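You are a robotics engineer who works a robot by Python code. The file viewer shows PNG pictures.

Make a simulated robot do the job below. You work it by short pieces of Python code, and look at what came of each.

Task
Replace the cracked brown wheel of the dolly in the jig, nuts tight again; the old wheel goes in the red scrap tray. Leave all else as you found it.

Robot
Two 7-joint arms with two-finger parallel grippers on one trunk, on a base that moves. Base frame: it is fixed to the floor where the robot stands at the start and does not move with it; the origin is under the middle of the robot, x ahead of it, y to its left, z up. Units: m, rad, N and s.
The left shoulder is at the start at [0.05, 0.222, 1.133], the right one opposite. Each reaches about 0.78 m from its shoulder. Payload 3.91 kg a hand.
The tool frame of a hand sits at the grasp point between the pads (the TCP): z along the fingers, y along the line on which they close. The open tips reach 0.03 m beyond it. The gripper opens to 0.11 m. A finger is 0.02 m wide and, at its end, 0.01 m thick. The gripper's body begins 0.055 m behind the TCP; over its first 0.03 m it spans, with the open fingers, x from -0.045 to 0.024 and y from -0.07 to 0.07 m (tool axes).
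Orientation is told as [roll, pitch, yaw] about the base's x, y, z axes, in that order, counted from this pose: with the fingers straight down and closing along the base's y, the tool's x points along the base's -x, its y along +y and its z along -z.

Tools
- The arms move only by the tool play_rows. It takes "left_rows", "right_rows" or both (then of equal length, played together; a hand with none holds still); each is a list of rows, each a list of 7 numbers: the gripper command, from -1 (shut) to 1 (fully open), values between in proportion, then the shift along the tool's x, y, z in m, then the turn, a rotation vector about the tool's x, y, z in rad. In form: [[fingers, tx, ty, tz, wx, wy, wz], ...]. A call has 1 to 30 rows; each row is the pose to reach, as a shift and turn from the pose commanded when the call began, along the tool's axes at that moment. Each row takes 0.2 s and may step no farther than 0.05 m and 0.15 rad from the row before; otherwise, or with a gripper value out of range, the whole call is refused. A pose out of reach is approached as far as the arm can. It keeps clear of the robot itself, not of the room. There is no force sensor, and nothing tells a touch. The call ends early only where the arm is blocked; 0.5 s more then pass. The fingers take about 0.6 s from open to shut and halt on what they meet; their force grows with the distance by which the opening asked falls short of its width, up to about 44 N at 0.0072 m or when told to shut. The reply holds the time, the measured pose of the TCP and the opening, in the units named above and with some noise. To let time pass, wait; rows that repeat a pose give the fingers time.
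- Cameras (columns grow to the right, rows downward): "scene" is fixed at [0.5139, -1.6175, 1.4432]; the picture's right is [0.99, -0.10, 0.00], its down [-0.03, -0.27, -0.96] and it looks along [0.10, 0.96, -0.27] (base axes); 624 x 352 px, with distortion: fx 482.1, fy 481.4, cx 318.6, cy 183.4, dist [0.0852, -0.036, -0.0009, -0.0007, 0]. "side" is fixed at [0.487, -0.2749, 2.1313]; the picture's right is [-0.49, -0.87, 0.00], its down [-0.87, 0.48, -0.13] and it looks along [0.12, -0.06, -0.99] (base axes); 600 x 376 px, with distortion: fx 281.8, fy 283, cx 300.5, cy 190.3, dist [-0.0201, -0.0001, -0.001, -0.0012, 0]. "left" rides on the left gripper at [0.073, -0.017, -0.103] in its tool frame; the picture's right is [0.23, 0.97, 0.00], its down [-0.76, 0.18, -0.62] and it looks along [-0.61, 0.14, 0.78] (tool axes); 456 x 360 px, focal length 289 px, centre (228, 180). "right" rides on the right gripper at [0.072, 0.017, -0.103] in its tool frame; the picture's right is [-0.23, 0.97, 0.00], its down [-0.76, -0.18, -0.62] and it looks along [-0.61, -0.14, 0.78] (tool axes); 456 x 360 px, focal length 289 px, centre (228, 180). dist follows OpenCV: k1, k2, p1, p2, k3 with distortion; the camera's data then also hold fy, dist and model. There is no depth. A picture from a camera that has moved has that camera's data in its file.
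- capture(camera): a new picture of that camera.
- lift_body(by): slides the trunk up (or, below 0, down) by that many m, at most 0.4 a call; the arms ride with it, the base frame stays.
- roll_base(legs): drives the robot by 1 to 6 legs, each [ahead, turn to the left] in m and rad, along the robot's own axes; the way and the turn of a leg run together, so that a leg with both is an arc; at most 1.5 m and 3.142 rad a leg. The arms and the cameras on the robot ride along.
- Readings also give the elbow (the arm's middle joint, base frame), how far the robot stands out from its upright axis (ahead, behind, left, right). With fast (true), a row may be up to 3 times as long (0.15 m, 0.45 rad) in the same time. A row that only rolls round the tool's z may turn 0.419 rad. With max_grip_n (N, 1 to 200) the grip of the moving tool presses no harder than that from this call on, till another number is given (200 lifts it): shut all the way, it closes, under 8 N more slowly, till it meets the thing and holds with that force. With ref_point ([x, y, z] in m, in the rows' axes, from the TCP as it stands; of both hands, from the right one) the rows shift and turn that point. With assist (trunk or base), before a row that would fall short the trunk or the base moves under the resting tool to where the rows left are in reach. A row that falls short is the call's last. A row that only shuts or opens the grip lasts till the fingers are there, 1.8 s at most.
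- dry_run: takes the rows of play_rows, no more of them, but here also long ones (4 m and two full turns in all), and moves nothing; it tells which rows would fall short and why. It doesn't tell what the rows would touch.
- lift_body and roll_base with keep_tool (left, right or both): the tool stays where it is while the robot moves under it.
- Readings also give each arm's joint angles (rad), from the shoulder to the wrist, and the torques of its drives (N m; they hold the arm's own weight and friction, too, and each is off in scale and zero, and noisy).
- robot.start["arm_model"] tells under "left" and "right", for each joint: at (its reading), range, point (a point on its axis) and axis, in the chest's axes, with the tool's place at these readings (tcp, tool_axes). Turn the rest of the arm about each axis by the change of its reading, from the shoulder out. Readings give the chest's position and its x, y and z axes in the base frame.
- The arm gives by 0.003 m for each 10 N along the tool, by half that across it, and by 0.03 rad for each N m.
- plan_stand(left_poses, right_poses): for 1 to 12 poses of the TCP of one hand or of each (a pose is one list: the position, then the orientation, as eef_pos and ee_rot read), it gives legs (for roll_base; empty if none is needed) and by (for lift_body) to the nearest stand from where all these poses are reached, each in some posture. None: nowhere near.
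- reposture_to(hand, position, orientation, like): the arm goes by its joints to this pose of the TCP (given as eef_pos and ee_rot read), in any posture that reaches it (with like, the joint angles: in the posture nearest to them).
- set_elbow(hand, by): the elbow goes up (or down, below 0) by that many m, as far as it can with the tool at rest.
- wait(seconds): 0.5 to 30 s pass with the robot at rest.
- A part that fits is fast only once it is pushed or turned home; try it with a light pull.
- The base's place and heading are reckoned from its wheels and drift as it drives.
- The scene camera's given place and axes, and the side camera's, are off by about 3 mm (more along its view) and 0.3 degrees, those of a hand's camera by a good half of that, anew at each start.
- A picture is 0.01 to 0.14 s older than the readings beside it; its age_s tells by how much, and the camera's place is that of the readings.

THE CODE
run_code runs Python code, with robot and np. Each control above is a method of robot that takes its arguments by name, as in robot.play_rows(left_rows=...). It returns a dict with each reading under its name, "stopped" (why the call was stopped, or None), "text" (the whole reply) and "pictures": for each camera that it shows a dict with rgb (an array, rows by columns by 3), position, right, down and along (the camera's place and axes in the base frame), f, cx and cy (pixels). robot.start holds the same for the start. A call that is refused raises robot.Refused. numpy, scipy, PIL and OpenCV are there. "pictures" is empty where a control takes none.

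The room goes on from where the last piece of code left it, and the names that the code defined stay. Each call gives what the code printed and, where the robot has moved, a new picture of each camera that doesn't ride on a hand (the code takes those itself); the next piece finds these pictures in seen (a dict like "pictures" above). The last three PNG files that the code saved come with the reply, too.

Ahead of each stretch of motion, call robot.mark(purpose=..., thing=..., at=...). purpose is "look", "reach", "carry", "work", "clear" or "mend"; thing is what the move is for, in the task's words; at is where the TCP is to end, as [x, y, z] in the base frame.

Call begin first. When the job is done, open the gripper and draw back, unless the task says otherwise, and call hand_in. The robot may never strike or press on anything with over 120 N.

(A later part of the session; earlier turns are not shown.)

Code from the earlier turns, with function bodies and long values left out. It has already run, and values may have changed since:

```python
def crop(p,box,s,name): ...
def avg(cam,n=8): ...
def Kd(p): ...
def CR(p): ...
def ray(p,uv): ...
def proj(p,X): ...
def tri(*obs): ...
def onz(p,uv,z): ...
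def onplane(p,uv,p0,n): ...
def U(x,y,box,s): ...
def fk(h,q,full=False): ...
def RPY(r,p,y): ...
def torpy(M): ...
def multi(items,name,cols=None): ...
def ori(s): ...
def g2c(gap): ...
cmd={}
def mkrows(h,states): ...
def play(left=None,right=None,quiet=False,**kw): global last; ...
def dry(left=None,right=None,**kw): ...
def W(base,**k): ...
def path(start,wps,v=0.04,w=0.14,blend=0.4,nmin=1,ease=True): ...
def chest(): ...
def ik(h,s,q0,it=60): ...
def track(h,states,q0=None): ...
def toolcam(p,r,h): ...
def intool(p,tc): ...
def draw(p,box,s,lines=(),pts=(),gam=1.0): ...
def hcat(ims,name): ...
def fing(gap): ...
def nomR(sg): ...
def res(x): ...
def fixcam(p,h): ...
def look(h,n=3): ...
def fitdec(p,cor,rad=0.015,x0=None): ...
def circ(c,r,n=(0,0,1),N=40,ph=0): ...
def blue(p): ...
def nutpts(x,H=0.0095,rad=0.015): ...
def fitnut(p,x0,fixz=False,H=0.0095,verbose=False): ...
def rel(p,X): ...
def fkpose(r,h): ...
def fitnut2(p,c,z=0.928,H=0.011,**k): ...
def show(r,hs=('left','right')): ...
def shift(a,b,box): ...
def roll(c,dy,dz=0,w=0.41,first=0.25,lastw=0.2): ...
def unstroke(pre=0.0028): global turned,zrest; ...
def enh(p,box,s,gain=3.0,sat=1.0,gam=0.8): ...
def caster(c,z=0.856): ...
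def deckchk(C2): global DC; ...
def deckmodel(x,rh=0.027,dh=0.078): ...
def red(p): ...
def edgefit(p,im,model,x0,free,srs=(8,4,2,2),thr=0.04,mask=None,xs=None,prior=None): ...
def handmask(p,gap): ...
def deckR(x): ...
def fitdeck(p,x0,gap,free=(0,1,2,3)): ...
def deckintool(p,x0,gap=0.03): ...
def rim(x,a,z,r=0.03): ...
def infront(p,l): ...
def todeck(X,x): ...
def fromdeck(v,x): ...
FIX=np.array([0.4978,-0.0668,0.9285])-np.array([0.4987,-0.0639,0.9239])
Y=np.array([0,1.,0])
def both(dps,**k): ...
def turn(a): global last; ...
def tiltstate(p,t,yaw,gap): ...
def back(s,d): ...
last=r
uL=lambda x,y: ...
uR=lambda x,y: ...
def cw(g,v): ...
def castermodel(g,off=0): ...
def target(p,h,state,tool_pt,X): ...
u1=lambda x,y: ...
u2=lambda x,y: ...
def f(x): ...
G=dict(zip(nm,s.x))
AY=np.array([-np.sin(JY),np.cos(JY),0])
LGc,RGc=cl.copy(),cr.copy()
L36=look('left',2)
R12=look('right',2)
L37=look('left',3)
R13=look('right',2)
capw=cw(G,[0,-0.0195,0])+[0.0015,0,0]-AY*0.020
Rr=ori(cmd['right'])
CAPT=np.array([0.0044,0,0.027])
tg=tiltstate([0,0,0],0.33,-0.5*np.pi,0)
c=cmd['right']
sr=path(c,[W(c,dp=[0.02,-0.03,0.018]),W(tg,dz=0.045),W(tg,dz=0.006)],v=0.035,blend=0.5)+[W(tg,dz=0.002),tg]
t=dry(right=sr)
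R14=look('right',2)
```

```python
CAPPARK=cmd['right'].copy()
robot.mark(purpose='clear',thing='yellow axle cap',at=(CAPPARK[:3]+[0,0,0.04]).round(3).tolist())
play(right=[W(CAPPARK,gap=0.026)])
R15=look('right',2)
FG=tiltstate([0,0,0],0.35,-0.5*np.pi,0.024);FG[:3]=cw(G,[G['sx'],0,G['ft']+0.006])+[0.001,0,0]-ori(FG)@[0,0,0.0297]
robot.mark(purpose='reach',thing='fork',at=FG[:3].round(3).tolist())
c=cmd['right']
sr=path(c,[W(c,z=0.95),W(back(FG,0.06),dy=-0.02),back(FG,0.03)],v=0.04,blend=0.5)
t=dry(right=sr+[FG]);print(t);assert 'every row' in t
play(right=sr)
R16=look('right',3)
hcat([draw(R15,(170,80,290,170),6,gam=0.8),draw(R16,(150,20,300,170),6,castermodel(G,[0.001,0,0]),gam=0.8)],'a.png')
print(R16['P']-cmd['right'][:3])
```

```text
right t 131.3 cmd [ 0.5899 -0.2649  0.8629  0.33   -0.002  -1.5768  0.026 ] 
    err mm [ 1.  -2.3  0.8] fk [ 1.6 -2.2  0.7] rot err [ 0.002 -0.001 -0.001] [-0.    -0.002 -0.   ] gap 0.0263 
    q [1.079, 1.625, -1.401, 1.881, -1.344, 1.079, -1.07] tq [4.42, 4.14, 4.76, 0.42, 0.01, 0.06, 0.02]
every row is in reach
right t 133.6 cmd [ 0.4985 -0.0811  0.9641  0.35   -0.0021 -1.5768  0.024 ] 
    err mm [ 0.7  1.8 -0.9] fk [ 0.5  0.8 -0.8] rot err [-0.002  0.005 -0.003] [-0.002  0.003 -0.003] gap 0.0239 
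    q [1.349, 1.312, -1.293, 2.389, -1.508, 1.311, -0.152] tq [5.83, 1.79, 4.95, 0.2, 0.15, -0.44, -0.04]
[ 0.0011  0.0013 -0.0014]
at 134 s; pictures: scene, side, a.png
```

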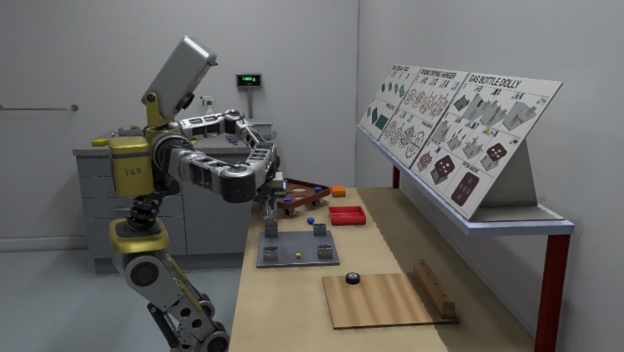

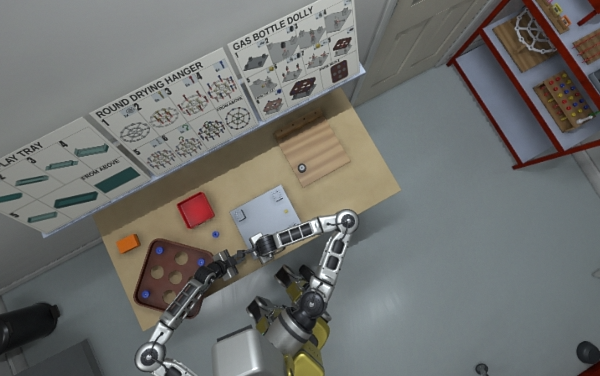

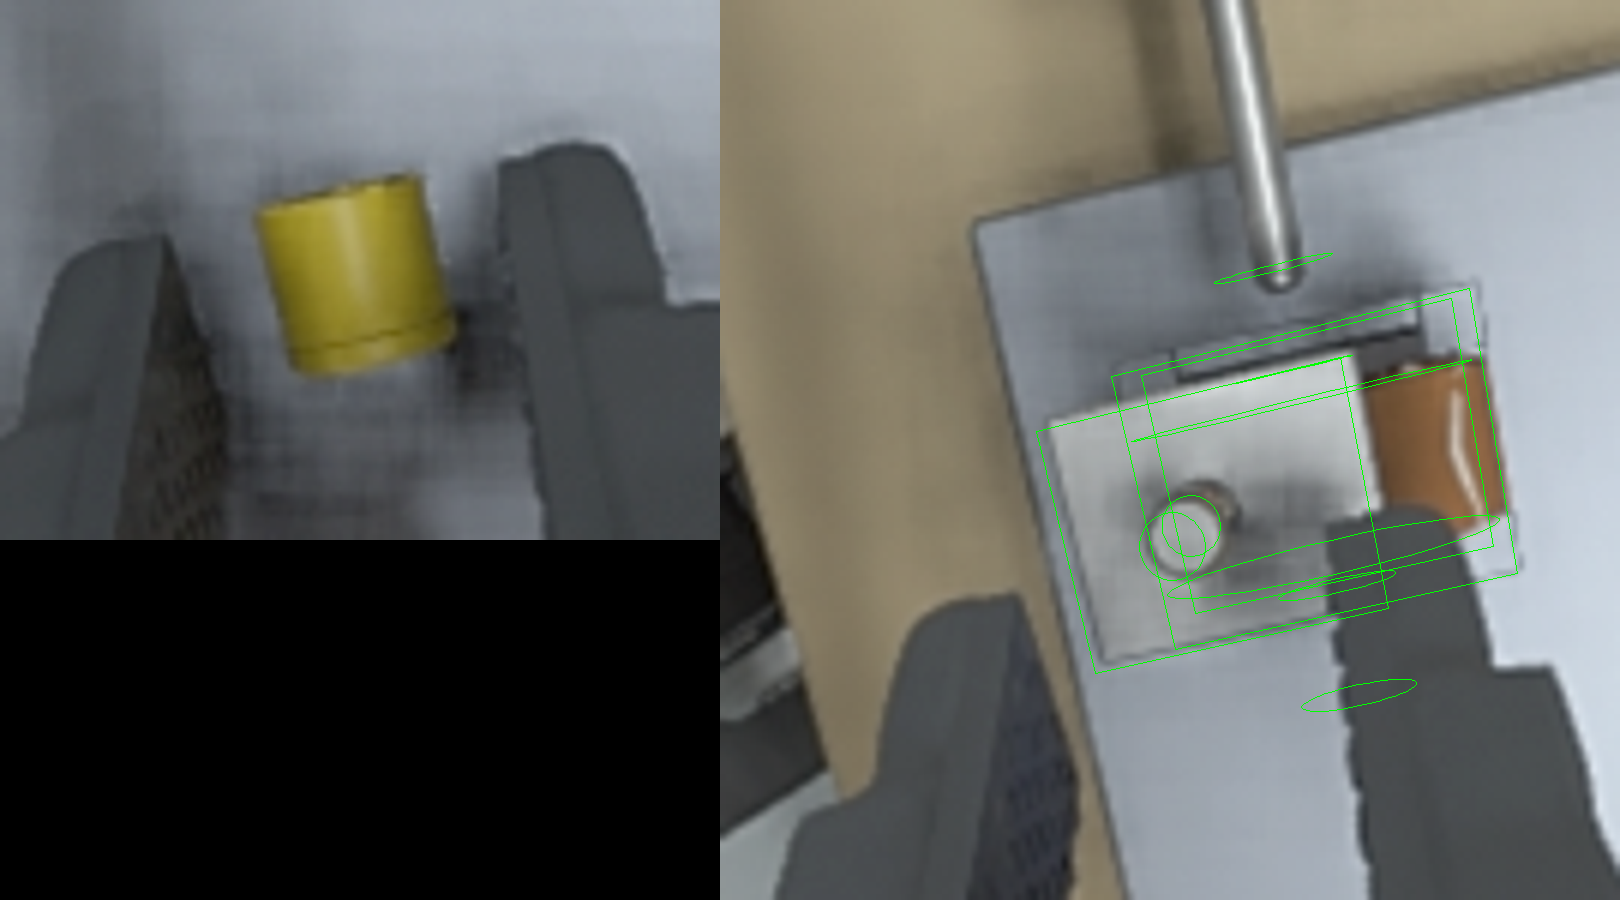

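```python
st_top=onz(R16,U(1186-720,538,(150,20),6),G['z']+G['sz']);print(st_top,cw(G,[G['sx'],0,G['sz']]))
FG=target(R16,'right',FG,[0,0,0.0297],np.r_[st_top[:2],G['z']+G['ft']+0.006]);print(FG)
play(right=path(cmd['right'],[FG],v=0.014))
R17=look('right',3)
play(right=[W(FG,gap=0)])
FGc=cmd['right'].copy();FGr=dict(last)
R18=look('right',3)
robot.mark(purpose='carry',thing='fork',at=[0.615,-0.17,0.905])
play(right=[W(FGc,dz=z) for z in(0.002,0.006,0.014,0.026,0.038,0.046)])
R19=look('right',3);L38=look('left',3);C11=avg('scene',8)
hcat([draw(p,(160,50,300,200),4,gam=0.8) for p in(R17,R18,R19)],'a.png')
hcat([draw(L38,(170,110,270,225),7,gam=0.6),draw(C11,(255,195,290,245),16,gam=0.7)],'b.png')
```

```text
[ 0.5    -0.0602  0.9234] [ 0.4977 -0.0607  0.9234]
[ 0.4989 -0.0717  0.9373  0.35   -0.0021 -1.5768  0.024 ]
right t 134.6 cmd [ 0.4989 -0.0717  0.9373  0.35   -0.0021 -1.5768  0.024 ] 
    err mm [-0.3  1.  -0.2] fk [ 1.1  0.5 -0.8] rot err [-0.002  0.005 -0.003] [-0.001  0.003 -0.004] gap 0.0239 
    q [1.285, 1.274, -1.337, 2.377, -1.609, 1.257, -0.131] tq [6.21, 1.91, 4.77, 0.93, 0.06, -0.42, -0.04]
right t 135.2 cmd [ 0.4989 -0.0717  0.9373  0.35   -0.0021 -1.5768  0.    ] 
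    err mm [-0.4  0.9 -0.1] fk [ 0.5  1.  -0.6] rot err [-0.002  0.005 -0.003] [ 0.001  0.003 -0.002] gap 0.0061 
    q [1.285, 1.274, -1.337, 2.379, -1.609, 1.255, -0.131] tq [6.45, 1.72, 4.83, 0.68, 0.03, -0.35, 0.03]
right t 136.8 cmd [ 0.4989 -0.0717  0.9833  0.35   -0.0021 -1.5768  0.    ] 
    err mm [ 0.4 -0.5 -2.5] fk [ 1.   0.2 -0.8] rot err [-0.002  0.007 -0.003] [-0.     0.003 -0.005] gap 0.0061 
    q [1.381, 1.267, -1.244, 2.375, -1.463, 1.365, -0.113] tq [7.07, 0.62, 5.0, 0.0, 0.11, -0.36, 0.04]
at 137 s; pictures: scene, side, a.png, b.png
```

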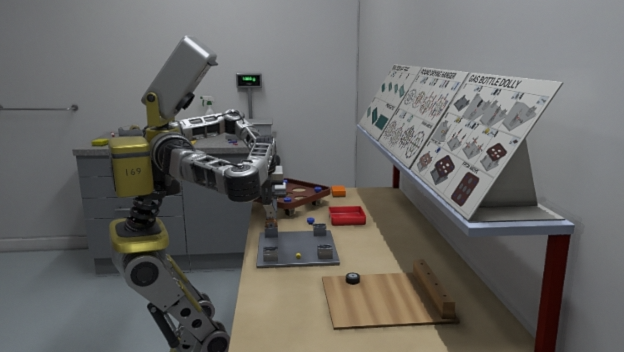

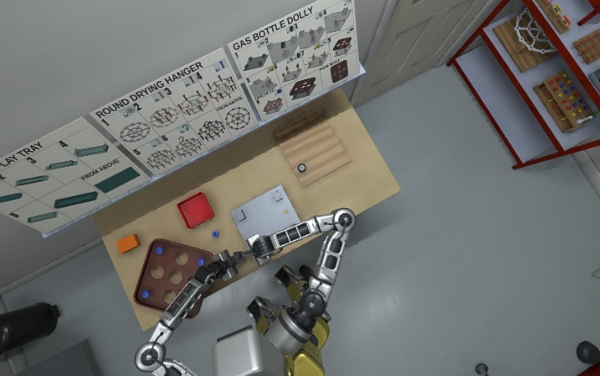

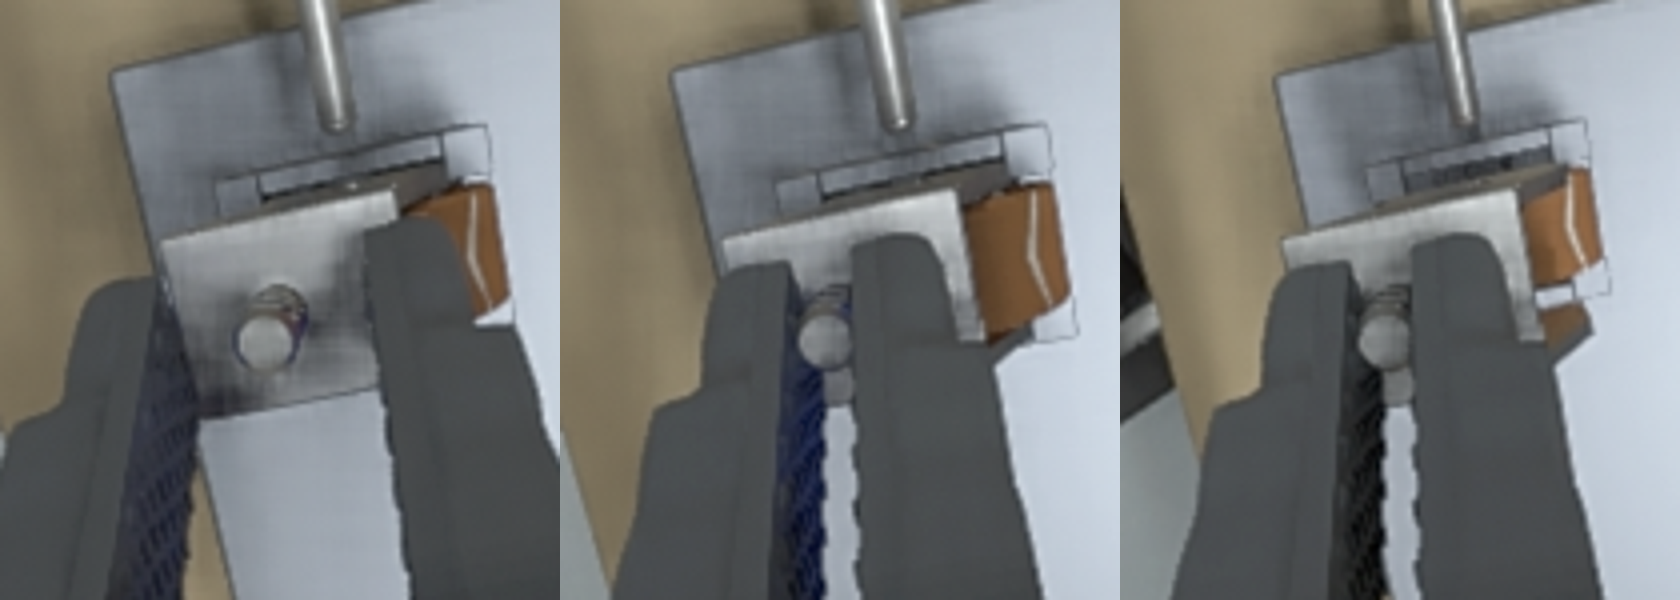

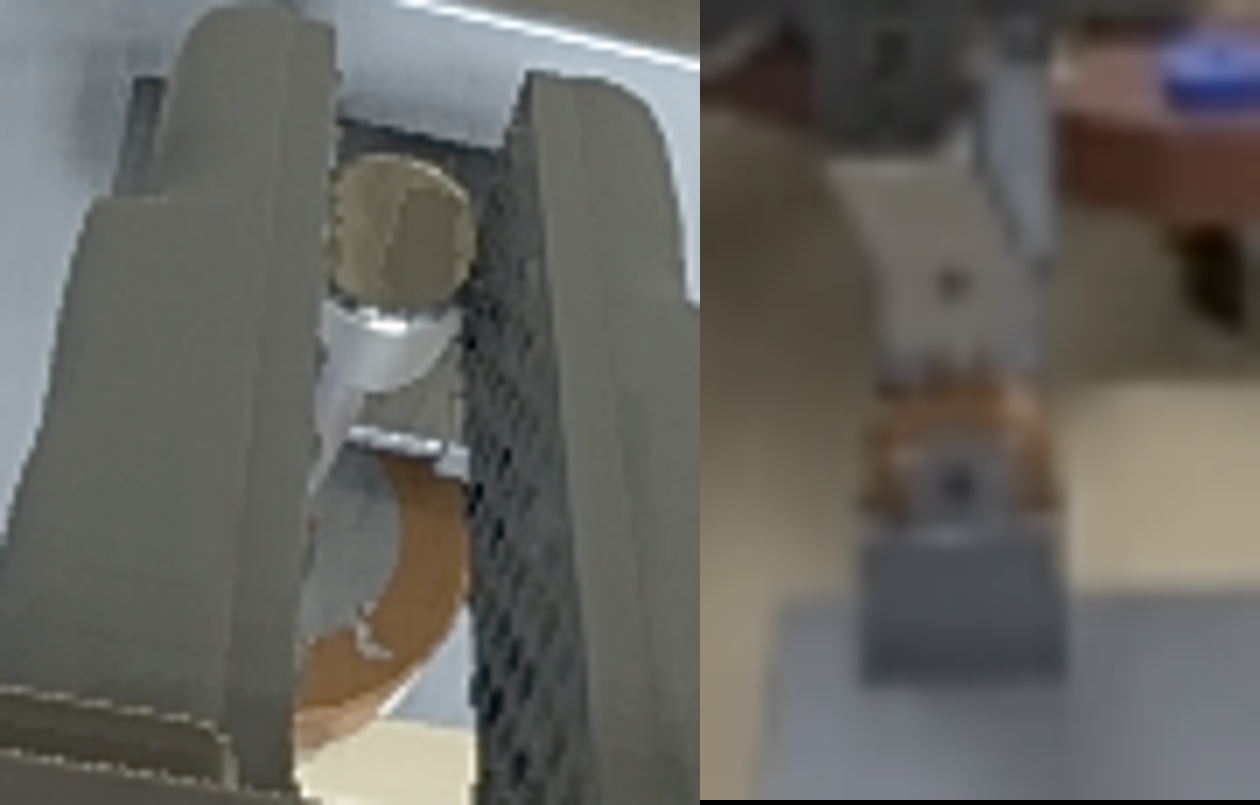

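```python
hcat([draw(R19,(240,80,300,150),12,gam=0.8),enh(C11,(258,200,282,230),28,gain=1.8)],'a.png')
Cq=dict(C11);Cq['position']=C11['position']+FIX
for nm_,uv in[('fork hole',(952-700,283)),('leg bottom',(945-700,365)),('wheel hole',(957-700,483)),('top',(900-700,160)),('cradle top',(880-700,535)),('cradle bot',(880-700,683))]:
    print(nm_,onplane(Cq,U(*uv,(255,195),16),[0,-0.073,0],Y))
print(C11['rgb'][212:222,268:273].mean(1).round())
print(onplane(R19,U(471,331,(160,50),4),[0,G['y']-0.0125,0],Y),onplane(R19,U(471,331,(160,50),4),[G['x']+0.0015+0.0135,0,0],np.array([1.,0,0])))
```

```text
fork hole [ 0.5101 -0.073   0.9193]
leg bottom [ 0.5081 -0.073   0.9011]
wheel hole [ 0.51   -0.073   0.8746]
top [ 0.5    -0.073   0.9469]
cradle top [ 0.4935 -0.073   0.8635]
cradle bot [ 0.4926 -0.073   0.8299]
[[62. 58. 53.]
 [67. 63. 57.]
 [74. 71. 65.]
 [75. 72. 66.]
 [69. 66. 62.]
 [56. 51. 48.]
 [50. 40. 34.]
 [50. 35. 24.]
 [60. 43. 30.]
 [59. 44. 32.]]
[ 0.5235 -0.0731  0.9246] [ 0.5253 -0.08    0.8872]
at 137 s; pictures: a.png
```

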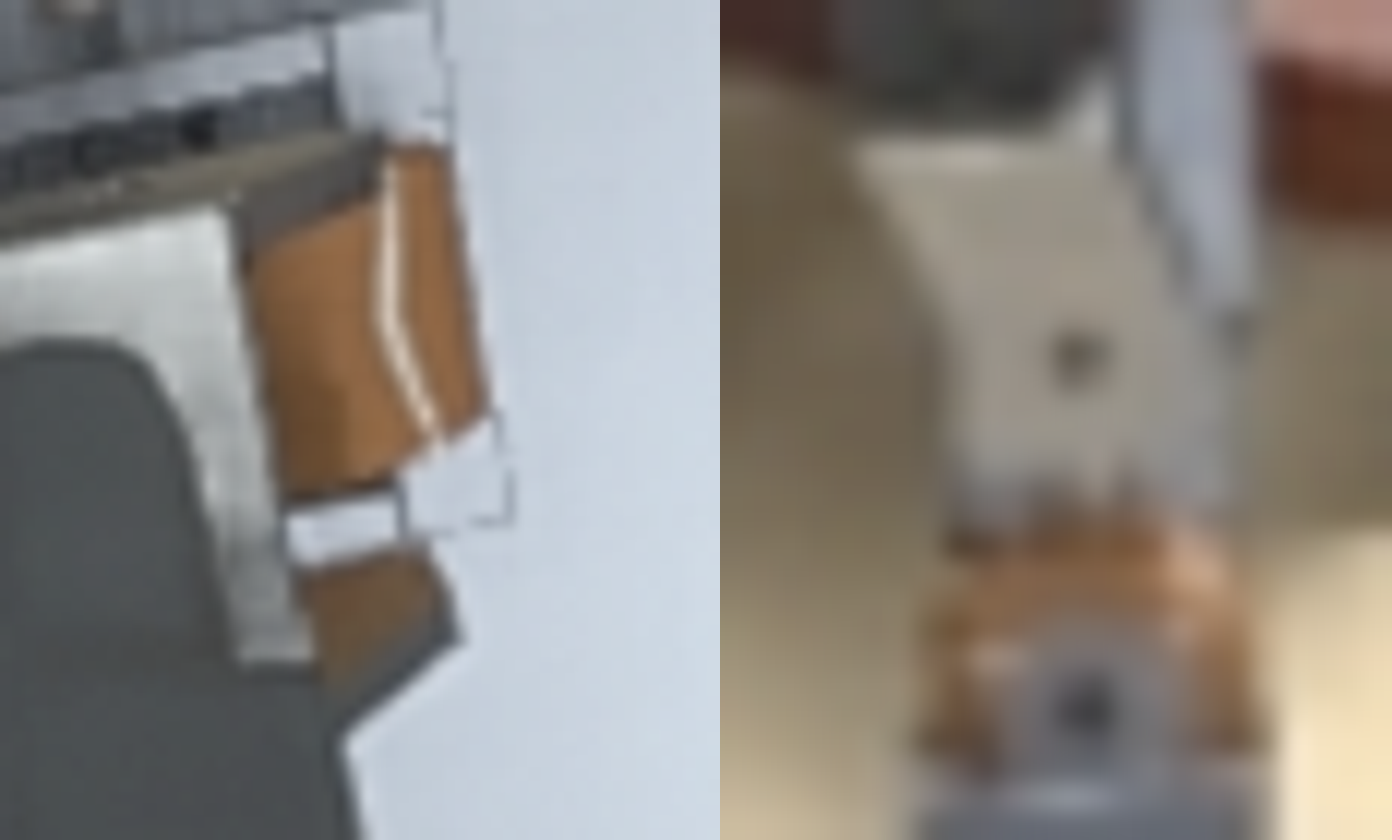

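```python
print(onplane(R19,U(430,545,(240,80),12),[0,G['y']-0.0092,0],Y),onplane(R19,U(385,135,(240,80),12),[G['x']+0.0015+0.0135,0,0],np.array([1.,0,0])),R19['P'][2]-R18['P'][2])
c=cmd['right'];tg=W(FGc,p=[0.612,-0.172,0.9096])
sr=path(c,[W(c,dp=[0.04,-0.035,0.006]),W(tg,dz=0.06),W(tg,dz=0.007)],v=0.035,blend=0.5)+[W(tg,dz=0.0035)]
t=dry(right=sr);print(t);assert 'every row' in t
play(right=sr)
R20=look('right',3);C12=avg('scene',8)
hcat([draw(R20,(160,50,300,200),5,gam=0.8),enh(C12,(290,215,325,255),20,gain=1.8)],'a.png')
```

```text
[ 0.5235 -0.0698  0.9159] [ 0.5253 -0.0493  0.9077] 0.04487136458360319
every row is in reach
right t 138.6 cmd [ 0.612  -0.172   0.9131  0.35   -0.0021 -1.5768  0.    ] 
    err mm [ 0.   0.1 -2.4] fk [-0.6  0.1 -1.7] rot err [ 0.002  0.002 -0.002] [ 0.001 -0.     0.   ] gap 0.0061 
    q [1.182, 1.408, -1.288, 1.934, -1.428, 1.234, -0.749] tq [7.04, 2.96, 6.07, 0.79, 0.2, -0.38, 0.07]
at 139 s; pictures: scene, side, a.png
```

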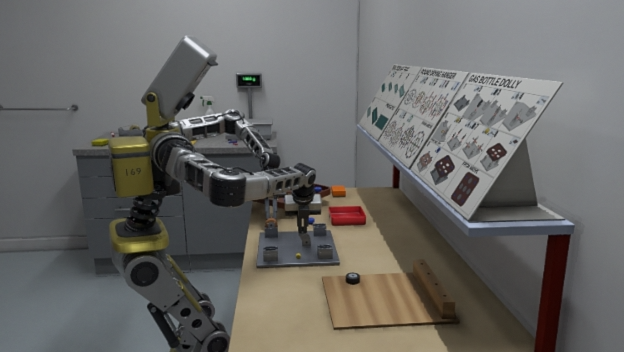

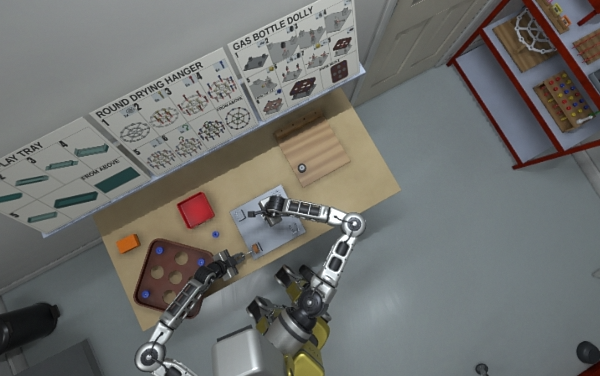

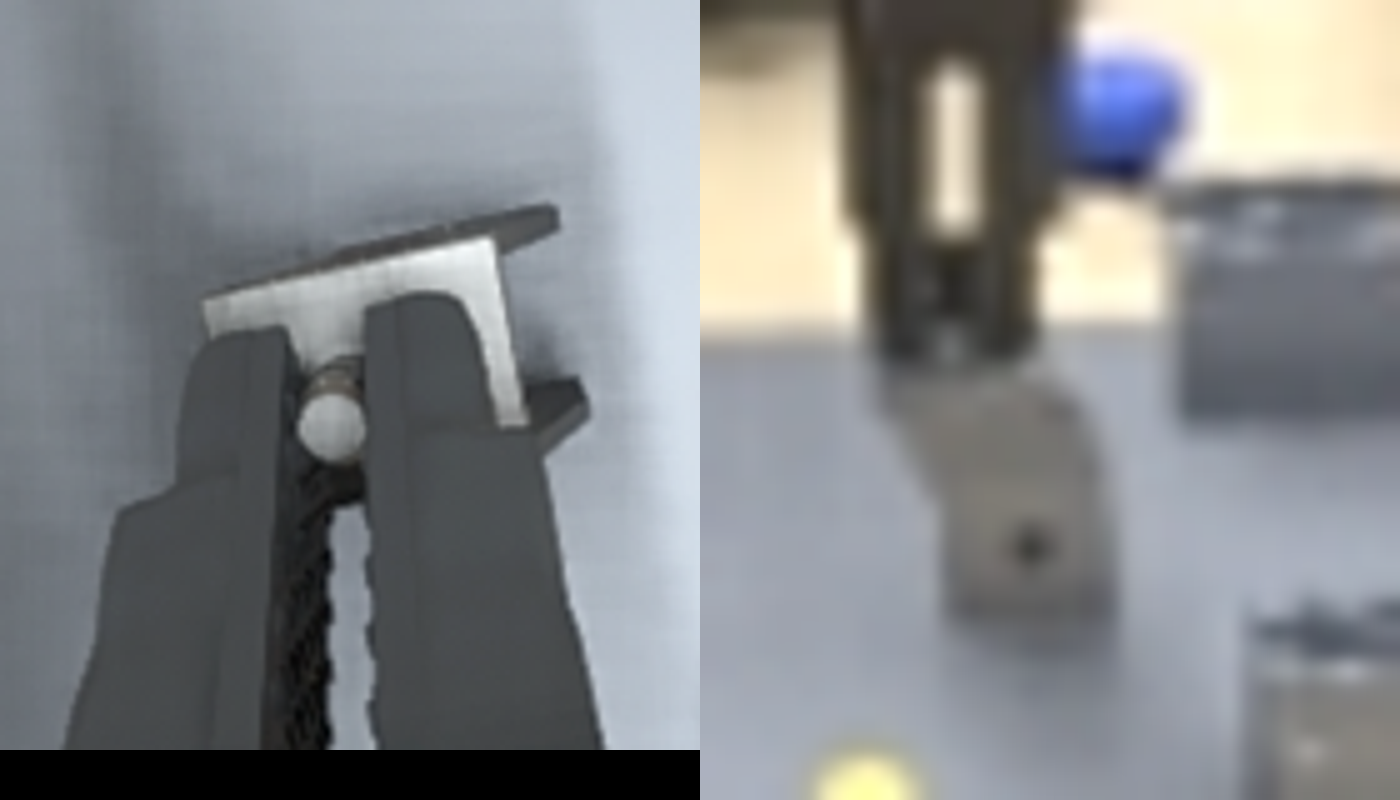

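```python
play(right=[W(cmd['right'],dz=-0.002),W(cmd['right'],dz=-0.0036)])
FPARK=cmd['right'].copy()
robot.mark(purpose='clear',thing='fork',at=(FPARK[:3]+[0,-0.015,0.04]).round(3).tolist())
play(right=[W(FPARK,gap=0.022)])
R21=look('right',3)
hcat([draw(p,(160,50,300,200),5,gam=0.8) for p in(R17,R21)],'a.png')
```

```text
right t 139.4 cmd [ 0.612  -0.172   0.9095  0.35   -0.0021 -1.5768  0.    ] 
    err mm [-0.1 -0.7 -0.2] fk [-0.5 -0.4 -0.6] rot err [ 0.002 -0.    -0.002] [ 0.    -0.    -0.003] gap 0.0061 
    q [1.178, 1.408, -1.292, 1.932, -1.431, 1.227, -0.749] tq [6.68, 2.61, 5.98, 0.39, 0.24, -0.35, -0.01]
right t 140.0 cmd [ 0.612  -0.172   0.9095  0.35   -0.0021 -1.5768  0.022 ] 
    err mm [ 0.  -0.6 -0.3] fk [-0.1  0.2 -0. ] rot err [ 0.002 -0.    -0.002] [ 0.002 -0.002 -0.001] gap 0.0221 
    q [1.178, 1.407, -1.29, 1.932, -1.431, 1.227, -0.75] tq [6.95, 3.13, 5.78, 0.53, 0.26, -0.28, 0.01]
at 140 s; pictures: scene, side, a.png
```

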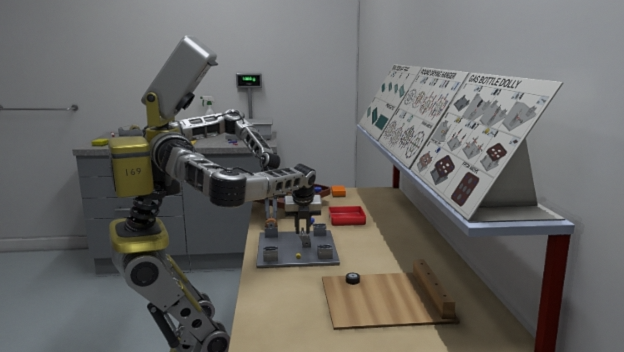

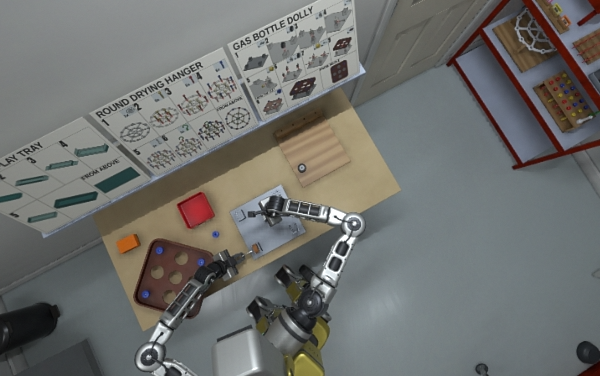

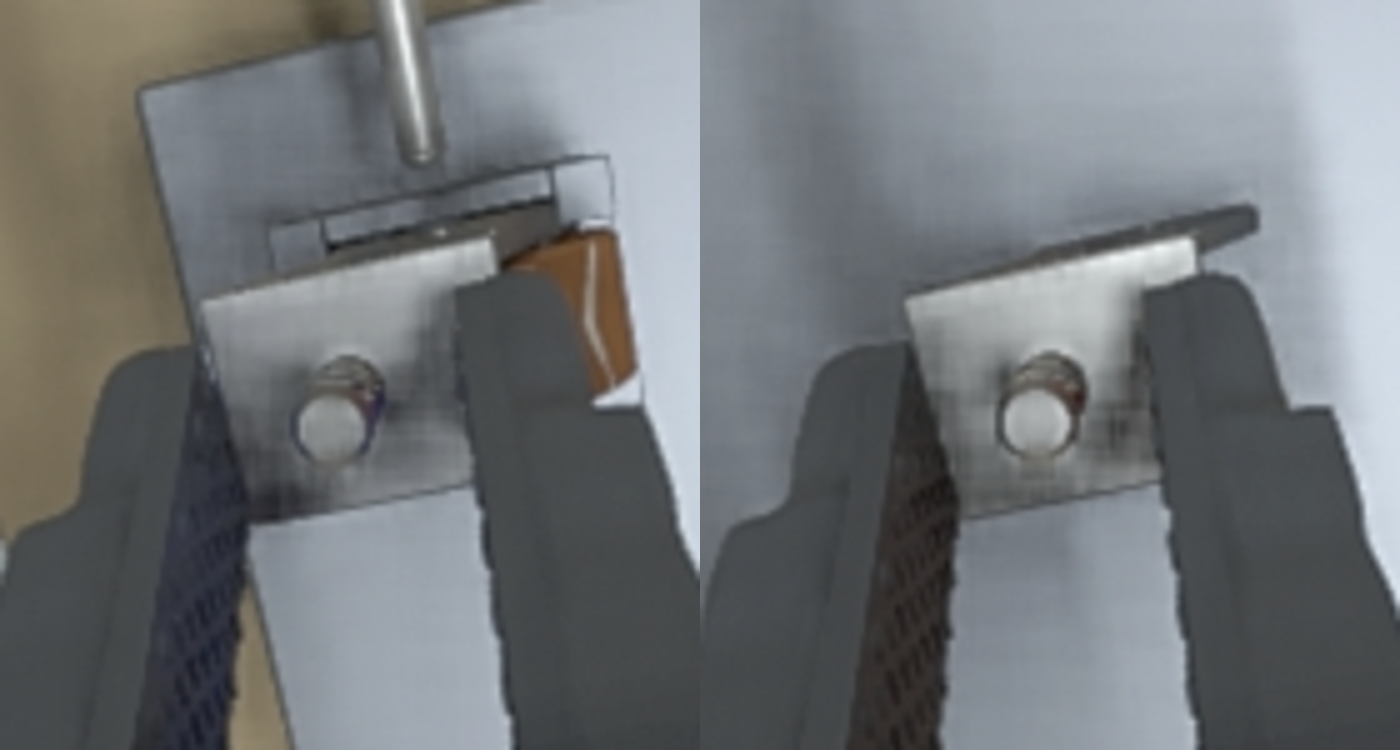

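```python
WT=np.array([0.0,0,0.0292])   # wheel centre in the tool frame
WG=tiltstate([0,0,0],np.pi/4,-0.5*np.pi,0.054);WG[:3]=cw(G,[0,0,0.001])+[0.001,-0.0005,0.0005]-ori(WG)@WT
robot.mark(purpose='reach',thing='cracked brown wheel',at=WG[:3].round(3).tolist())
c=cmd['right']
sr=path(c,[W(c,dp=[0,-0.008,0.045]),W(back(WG,0.075),dz=0.005,dx=0.01),back(WG,0.03)],v=0.035,blend=0.5)
t=dry(right=sr+[WG]);print(t,track('right',sr+[WG])[-1]);assert 'every row' in t
play(right=sr)
R22=look('right',3)
def wheelmodel(c,ax,w=0.0085): 
    ax=np.array(ax,float);return [circ(np.array(c)+ax*d,r,n=ax) for d,r in[(w-0.002,0.02),(-w+0.002,0.02),(-w,0.0125),(-w,0.003)]]
draw(R22,(140,10,320,190),6,wheelmodel(cw(G,[0.0015,0,0]),AY)+[l+[0.0015,0,0] for l in castermodel(G)[:1]],gam=0.8).save('a.png')
print(R22['P']-cmd['right'][:3])
```

```text
every row is in reach [ 1.0227  1.5165 -1.4353  2.2809 -1.3465  0.6058 -0.7441  0.    ]
right t 141.8 cmd [ 0.511  -0.103   0.9156  0.7854 -0.0047 -1.5768  0.054 ] 
    err mm [ 0.8 -0.1 -0.1] fk [ 1.6 -0.2  0. ] rot err [-0.     0.006 -0.003] [ 0.001  0.003 -0.004] gap 0.0529 
    q [1.026, 1.611, -1.377, 2.293, -1.203, 0.663, -0.852] tq [3.98, 3.5, 4.83, 1.55, 0.29, -0.51, 0.03]
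[0.0023 0.0003 0.0003]
at 142 s; pictures: scene, side, a.png
```

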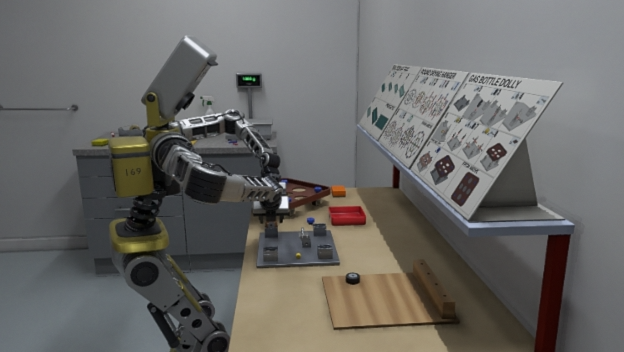

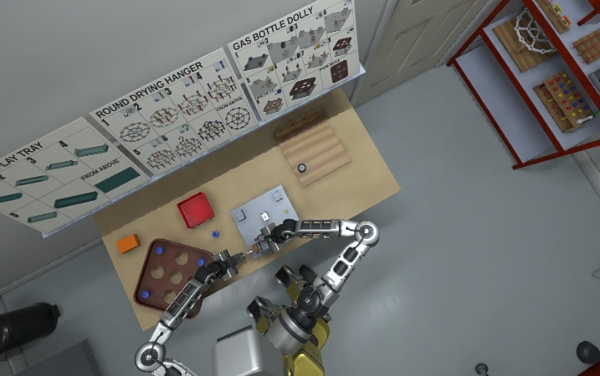

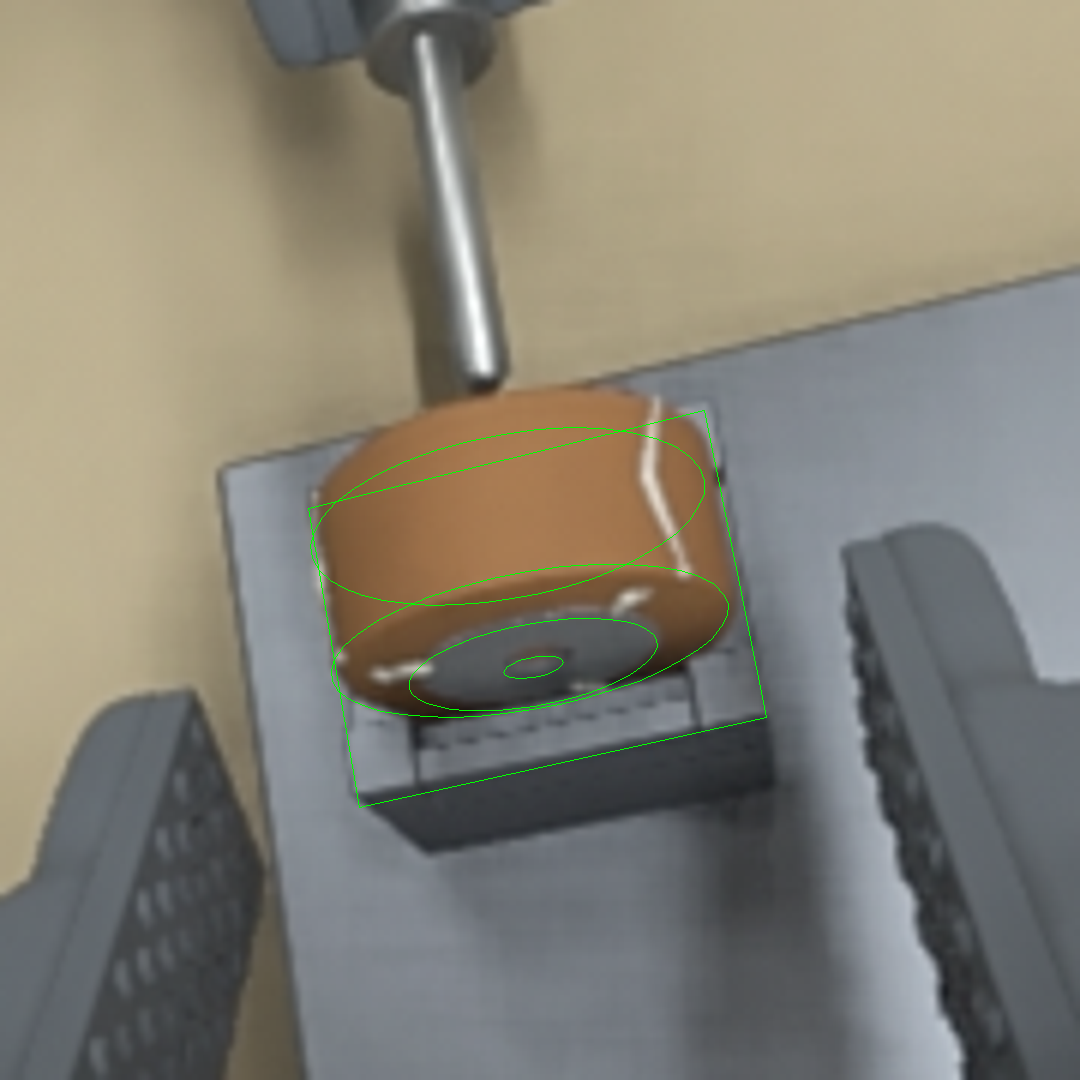

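```python
WG=target(R22,'right',WG,WT,cw(G,[0.0013,0.0003,0.0008]));print(WG)
play(right=path(cmd['right'],[WG],v=0.014))
R23=look('right',3)
play(right=[W(WG,gap=0)])
WGc=cmd['right'].copy();WGr=dict(last)
R24=look('right',3)
robot.mark(purpose='carry',thing='cracked brown wheel to the red scrap tray',at=[0.765,0.075,0.868])
play(right=[W(WGc,dz=z) for z in(0.003,0.009,0.018,0.028)])
R25=look('right',3)
hcat([draw(p,(150,45,300,200),4,gam=0.8) for p in(R23,R24,R25)],'a.png')
```

```text
[ 0.5091 -0.0813  0.8933  0.7854 -0.0047 -1.5768  0.054 ]
right t 142.8 cmd [ 0.5091 -0.0813  0.8933  0.7854 -0.0047 -1.5768  0.054 ] 
    err mm [ 0.2 -0.8 -0.4] fk [ 1.5 -0.9 -0.1] rot err [ 0.001  0.004 -0.003] [-0.     0.004 -0.004] gap 0.0529 
    q [0.988, 1.517, -1.405, 2.281, -1.349, 0.604, -0.74] tq [4.63, 3.96, 4.64, 1.75, 0.27, -0.61, 0.02]
right t 143.4 cmd [ 0.5091 -0.0813  0.8933  0.7854 -0.0047 -1.5768  0.    ] 
    err mm [ 0.2 -0.9 -0.4] fk [ 1.  -1.  -0.7] rot err [ 0.001  0.004 -0.005] [-0.001  0.006 -0.004] gap 0.0381 
    q [0.986, 1.517, -1.405, 2.281, -1.349, 0.604, -0.74] tq [4.76, 3.79, 4.85, 1.7, 0.3, -0.59, 0.02]
right t 144.7 cmd [ 0.5091 -0.0813  0.9213  0.7854 -0.0047 -1.5768  0.    ] 
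    err mm [-0.6 -1.4  0.8] fk [ 0.4 -0.4 -0.3] rot err [ 0.001  0.005 -0.002] [-0.001  0.005 -0.002] gap 0.0381 
    q [1.031, 1.548, -1.347, 2.32, -1.309, 0.672, -0.7] tq [5.21, 3.84, 5.01, 1.22, 0.4, -0.51, 0.0]
at 145 s; pictures: scene, side, a.png
```

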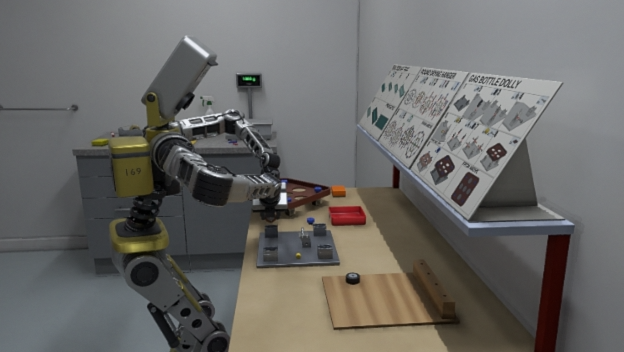

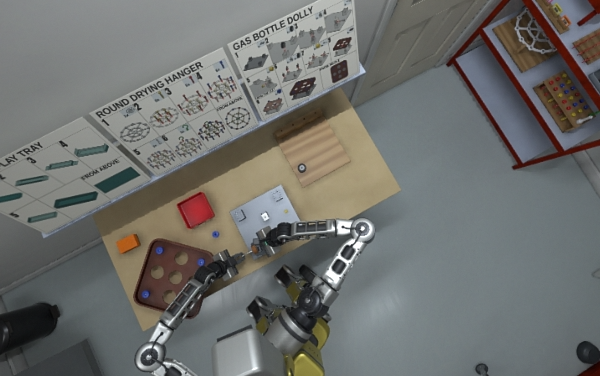

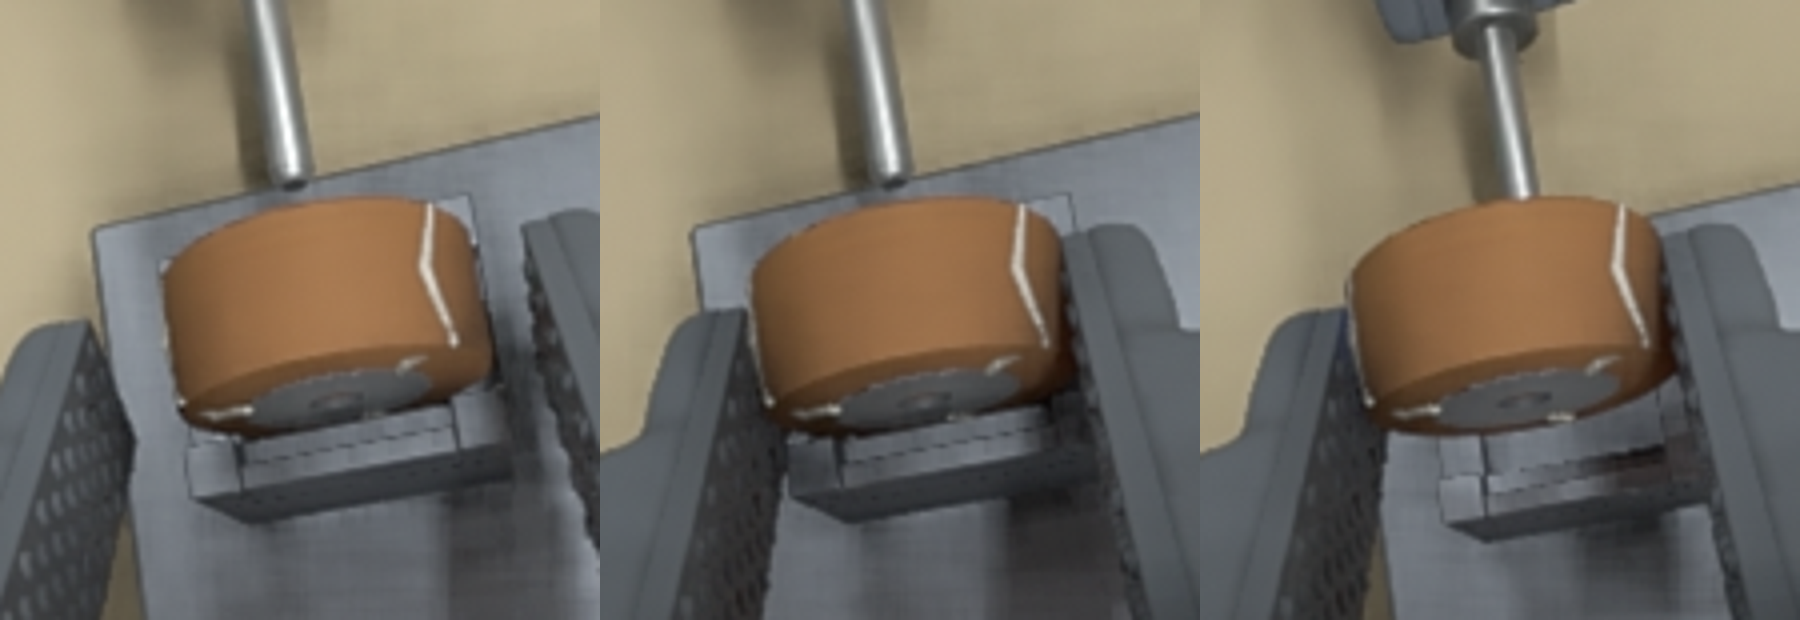

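```python
def lean(pt,tool_pt,t,phi,camup,gap,yawref):
    yaw=phi-np.pi if camup else phi
    yaw+=2*np.pi*np.round((yawref-yaw)/2/np.pi)
    s=np.array([0,0,0,t*np.sin(phi),-t*np.cos(phi),yaw,gap]);s[:3]=np.array(pt)-ori(s)@np.array(tool_pt);return s
c=cmd['right']
TG=lean([0.785,0.095,0.8455],WT,np.pi/4,0.8,True,0,c[5]);print(TG)
mid=lean([0.67,-0.07,0.94],WT,np.pi/4,1.2,True,0,c[5])
sr=path(c,[W(c,dp=[0.05,-0.01,0.035]),mid,W(TG,dz=0.085),W(TG,dz=0.012)],v=0.04,blend=0.5)
t=dry(right=sr+[TG]);print(len(sr),t,track('right',sr+[TG])[-1]);assert 'every row' in t
play(right=sr)
R26=look('right',2);C13=avg('scene',6)
hcat([draw(R26,(60,0,400,260),3,gam=0.8),draw(C13,(315,185,375,235),12,gam=0.7)],'a.png')
```

```text
[ 0.7706  0.0802  0.8661  0.5634 -0.5472 -2.3416  0.    ]
12 every row is in reach [ 1.1787  0.6202 -1.3906  1.3681 -2.1752  0.7139  0.434   0.    ]
right t 147.4 cmd [ 0.7706  0.0802  0.8781  0.5634 -0.5472 -2.3416  0.    ] 
    err mm [ 0.2 -0.5 -0.1] fk [ 0.9 -2.3 -1.3] rot err [ 0.001 -0.001 -0.001] [-0.001 -0.002 -0.002] gap 0.0381 
    q [1.194, 0.627, -1.374, 1.381, -2.161, 0.742, 0.424] tq [13.04, 0.97, 5.97, 1.95, -0.15, -0.63, -0.03]
at 147 s; pictures: scene, side, a.png
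```

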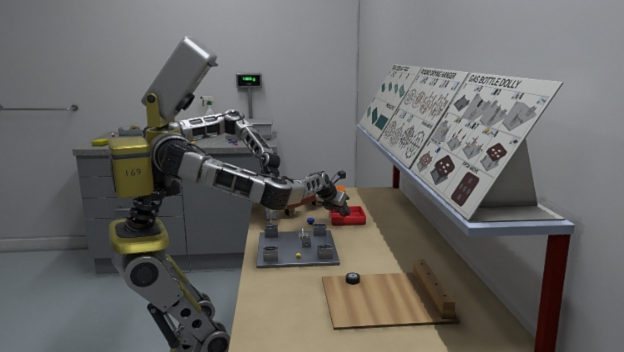

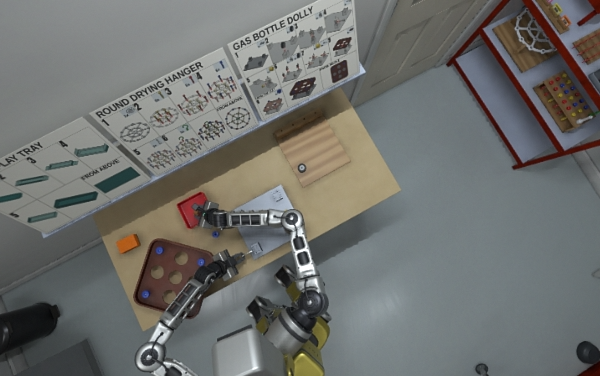

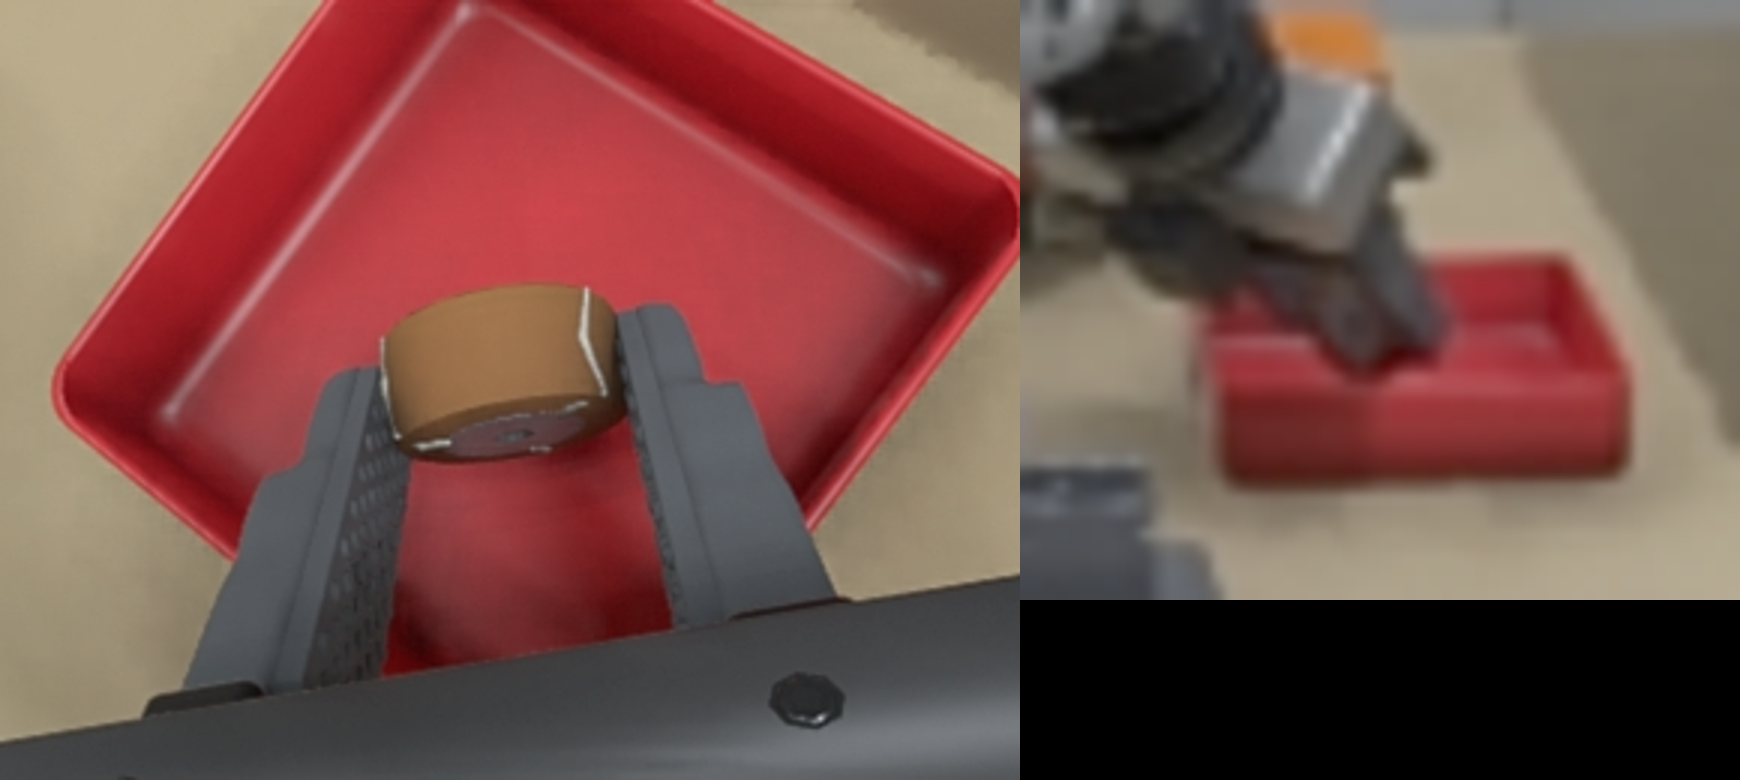

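```python
play(right=[W(TG,dz=0.005),W(TG,dz=-0.0012)])
robot.mark(purpose='clear',thing='cracked brown wheel',at=(TG[:3]+[-0.02,-0.02,0.07]).round(3).tolist())
play(right=[W(cmd['right'],gap=0.056)])
R27=look('right',1)
c=cmd['right']
NW=np.array([0.7305,-0.418,0.837]);PH=-0.45
NG=lean(NW,WT,np.pi/4,PH,False,0.056,c[5]+1.9);print(NG)
robot.mark(purpose='reach',thing='new wheel',at=NG[:3].round(3).tolist())
pre=W(back(NG,0.02),dz=0.04)
mid=(c+pre)/2;mid[2]=0.99;mid[0]=0.72
sr=path(c,[W(c,dp=[-0.02,-0.02,0.09]),mid,W(pre,dz=0.05),pre],v=0.045,blend=0.5)
t=dry(right=sr+[NG]);print(len(sr),t,track('right',sr+[NG])[-1]);assert 'every row' in t
play(right=sr)
R28=look('right',3)
hcat([draw(R27,(120,40,340,220),3,gam=0.8),draw(R28,(130,0,330,200),5,wheelmodel(NW,[0,0,-1],0.009),gam=0.8)],'a.png')
```

```text
right t 148.3 cmd [ 0.7706  0.0802  0.8649  0.5634 -0.5472 -2.3416  0.    ] 
    err mm [0.3 0.5 0.2] fk [ 0.3 -1.8 -0. ] rot err [0.001 0.    0.003] [ 0. -0. -0.] gap 0.0381 
    q [1.173, 0.618, -1.377, 1.363, -2.173, 0.719, 0.422] tq [12.94, 1.29, 6.15, 2.14, -0.11, -0.71, -0.04]
right t 148.8 cmd [ 0.7706  0.0802  0.8649  0.5634 -0.5472 -2.3416  0.056 ] 
    err mm [0.3 0.5 0.3] fk [ 0.4 -1.5  0.2] rot err [ 0.001 -0.002  0.001] [ 0.002 -0.002  0.001] gap 0.0559 
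    q [1.173, 0.618, -1.377, 1.363, -2.173, 0.717, 0.421] tq [13.18, 0.88, 5.99, 1.8, -0.2, -0.67, 0.01]
[ 0.7119 -0.409   0.8576 -0.3416 -0.7072 -0.45    0.056 ]
21 every row is in reach [ 1.3324  1.5886 -1.8074  1.7753 -2.5823  0.8549 -1.6     0.    ]
right t 153.4 cmd [ 0.6992 -0.4029  0.9118 -0.3416 -0.7072 -0.45    0.056 ] 
    err mm [ 1.3 -0.3 -0.3] fk [1.8 0.3 0.5] rot err [ 0.001 -0.001  0.   ] [-0.001 -0.001 -0.001] gap 0.0559 
    q [1.302, 1.684, -1.613, 1.901, -2.464, 0.974, -1.742] tq [4.08, 2.61, 5.79, 0.4, -0.65, -0.15, 0.06]
at 153 s; pictures: scene, side, a.png
```

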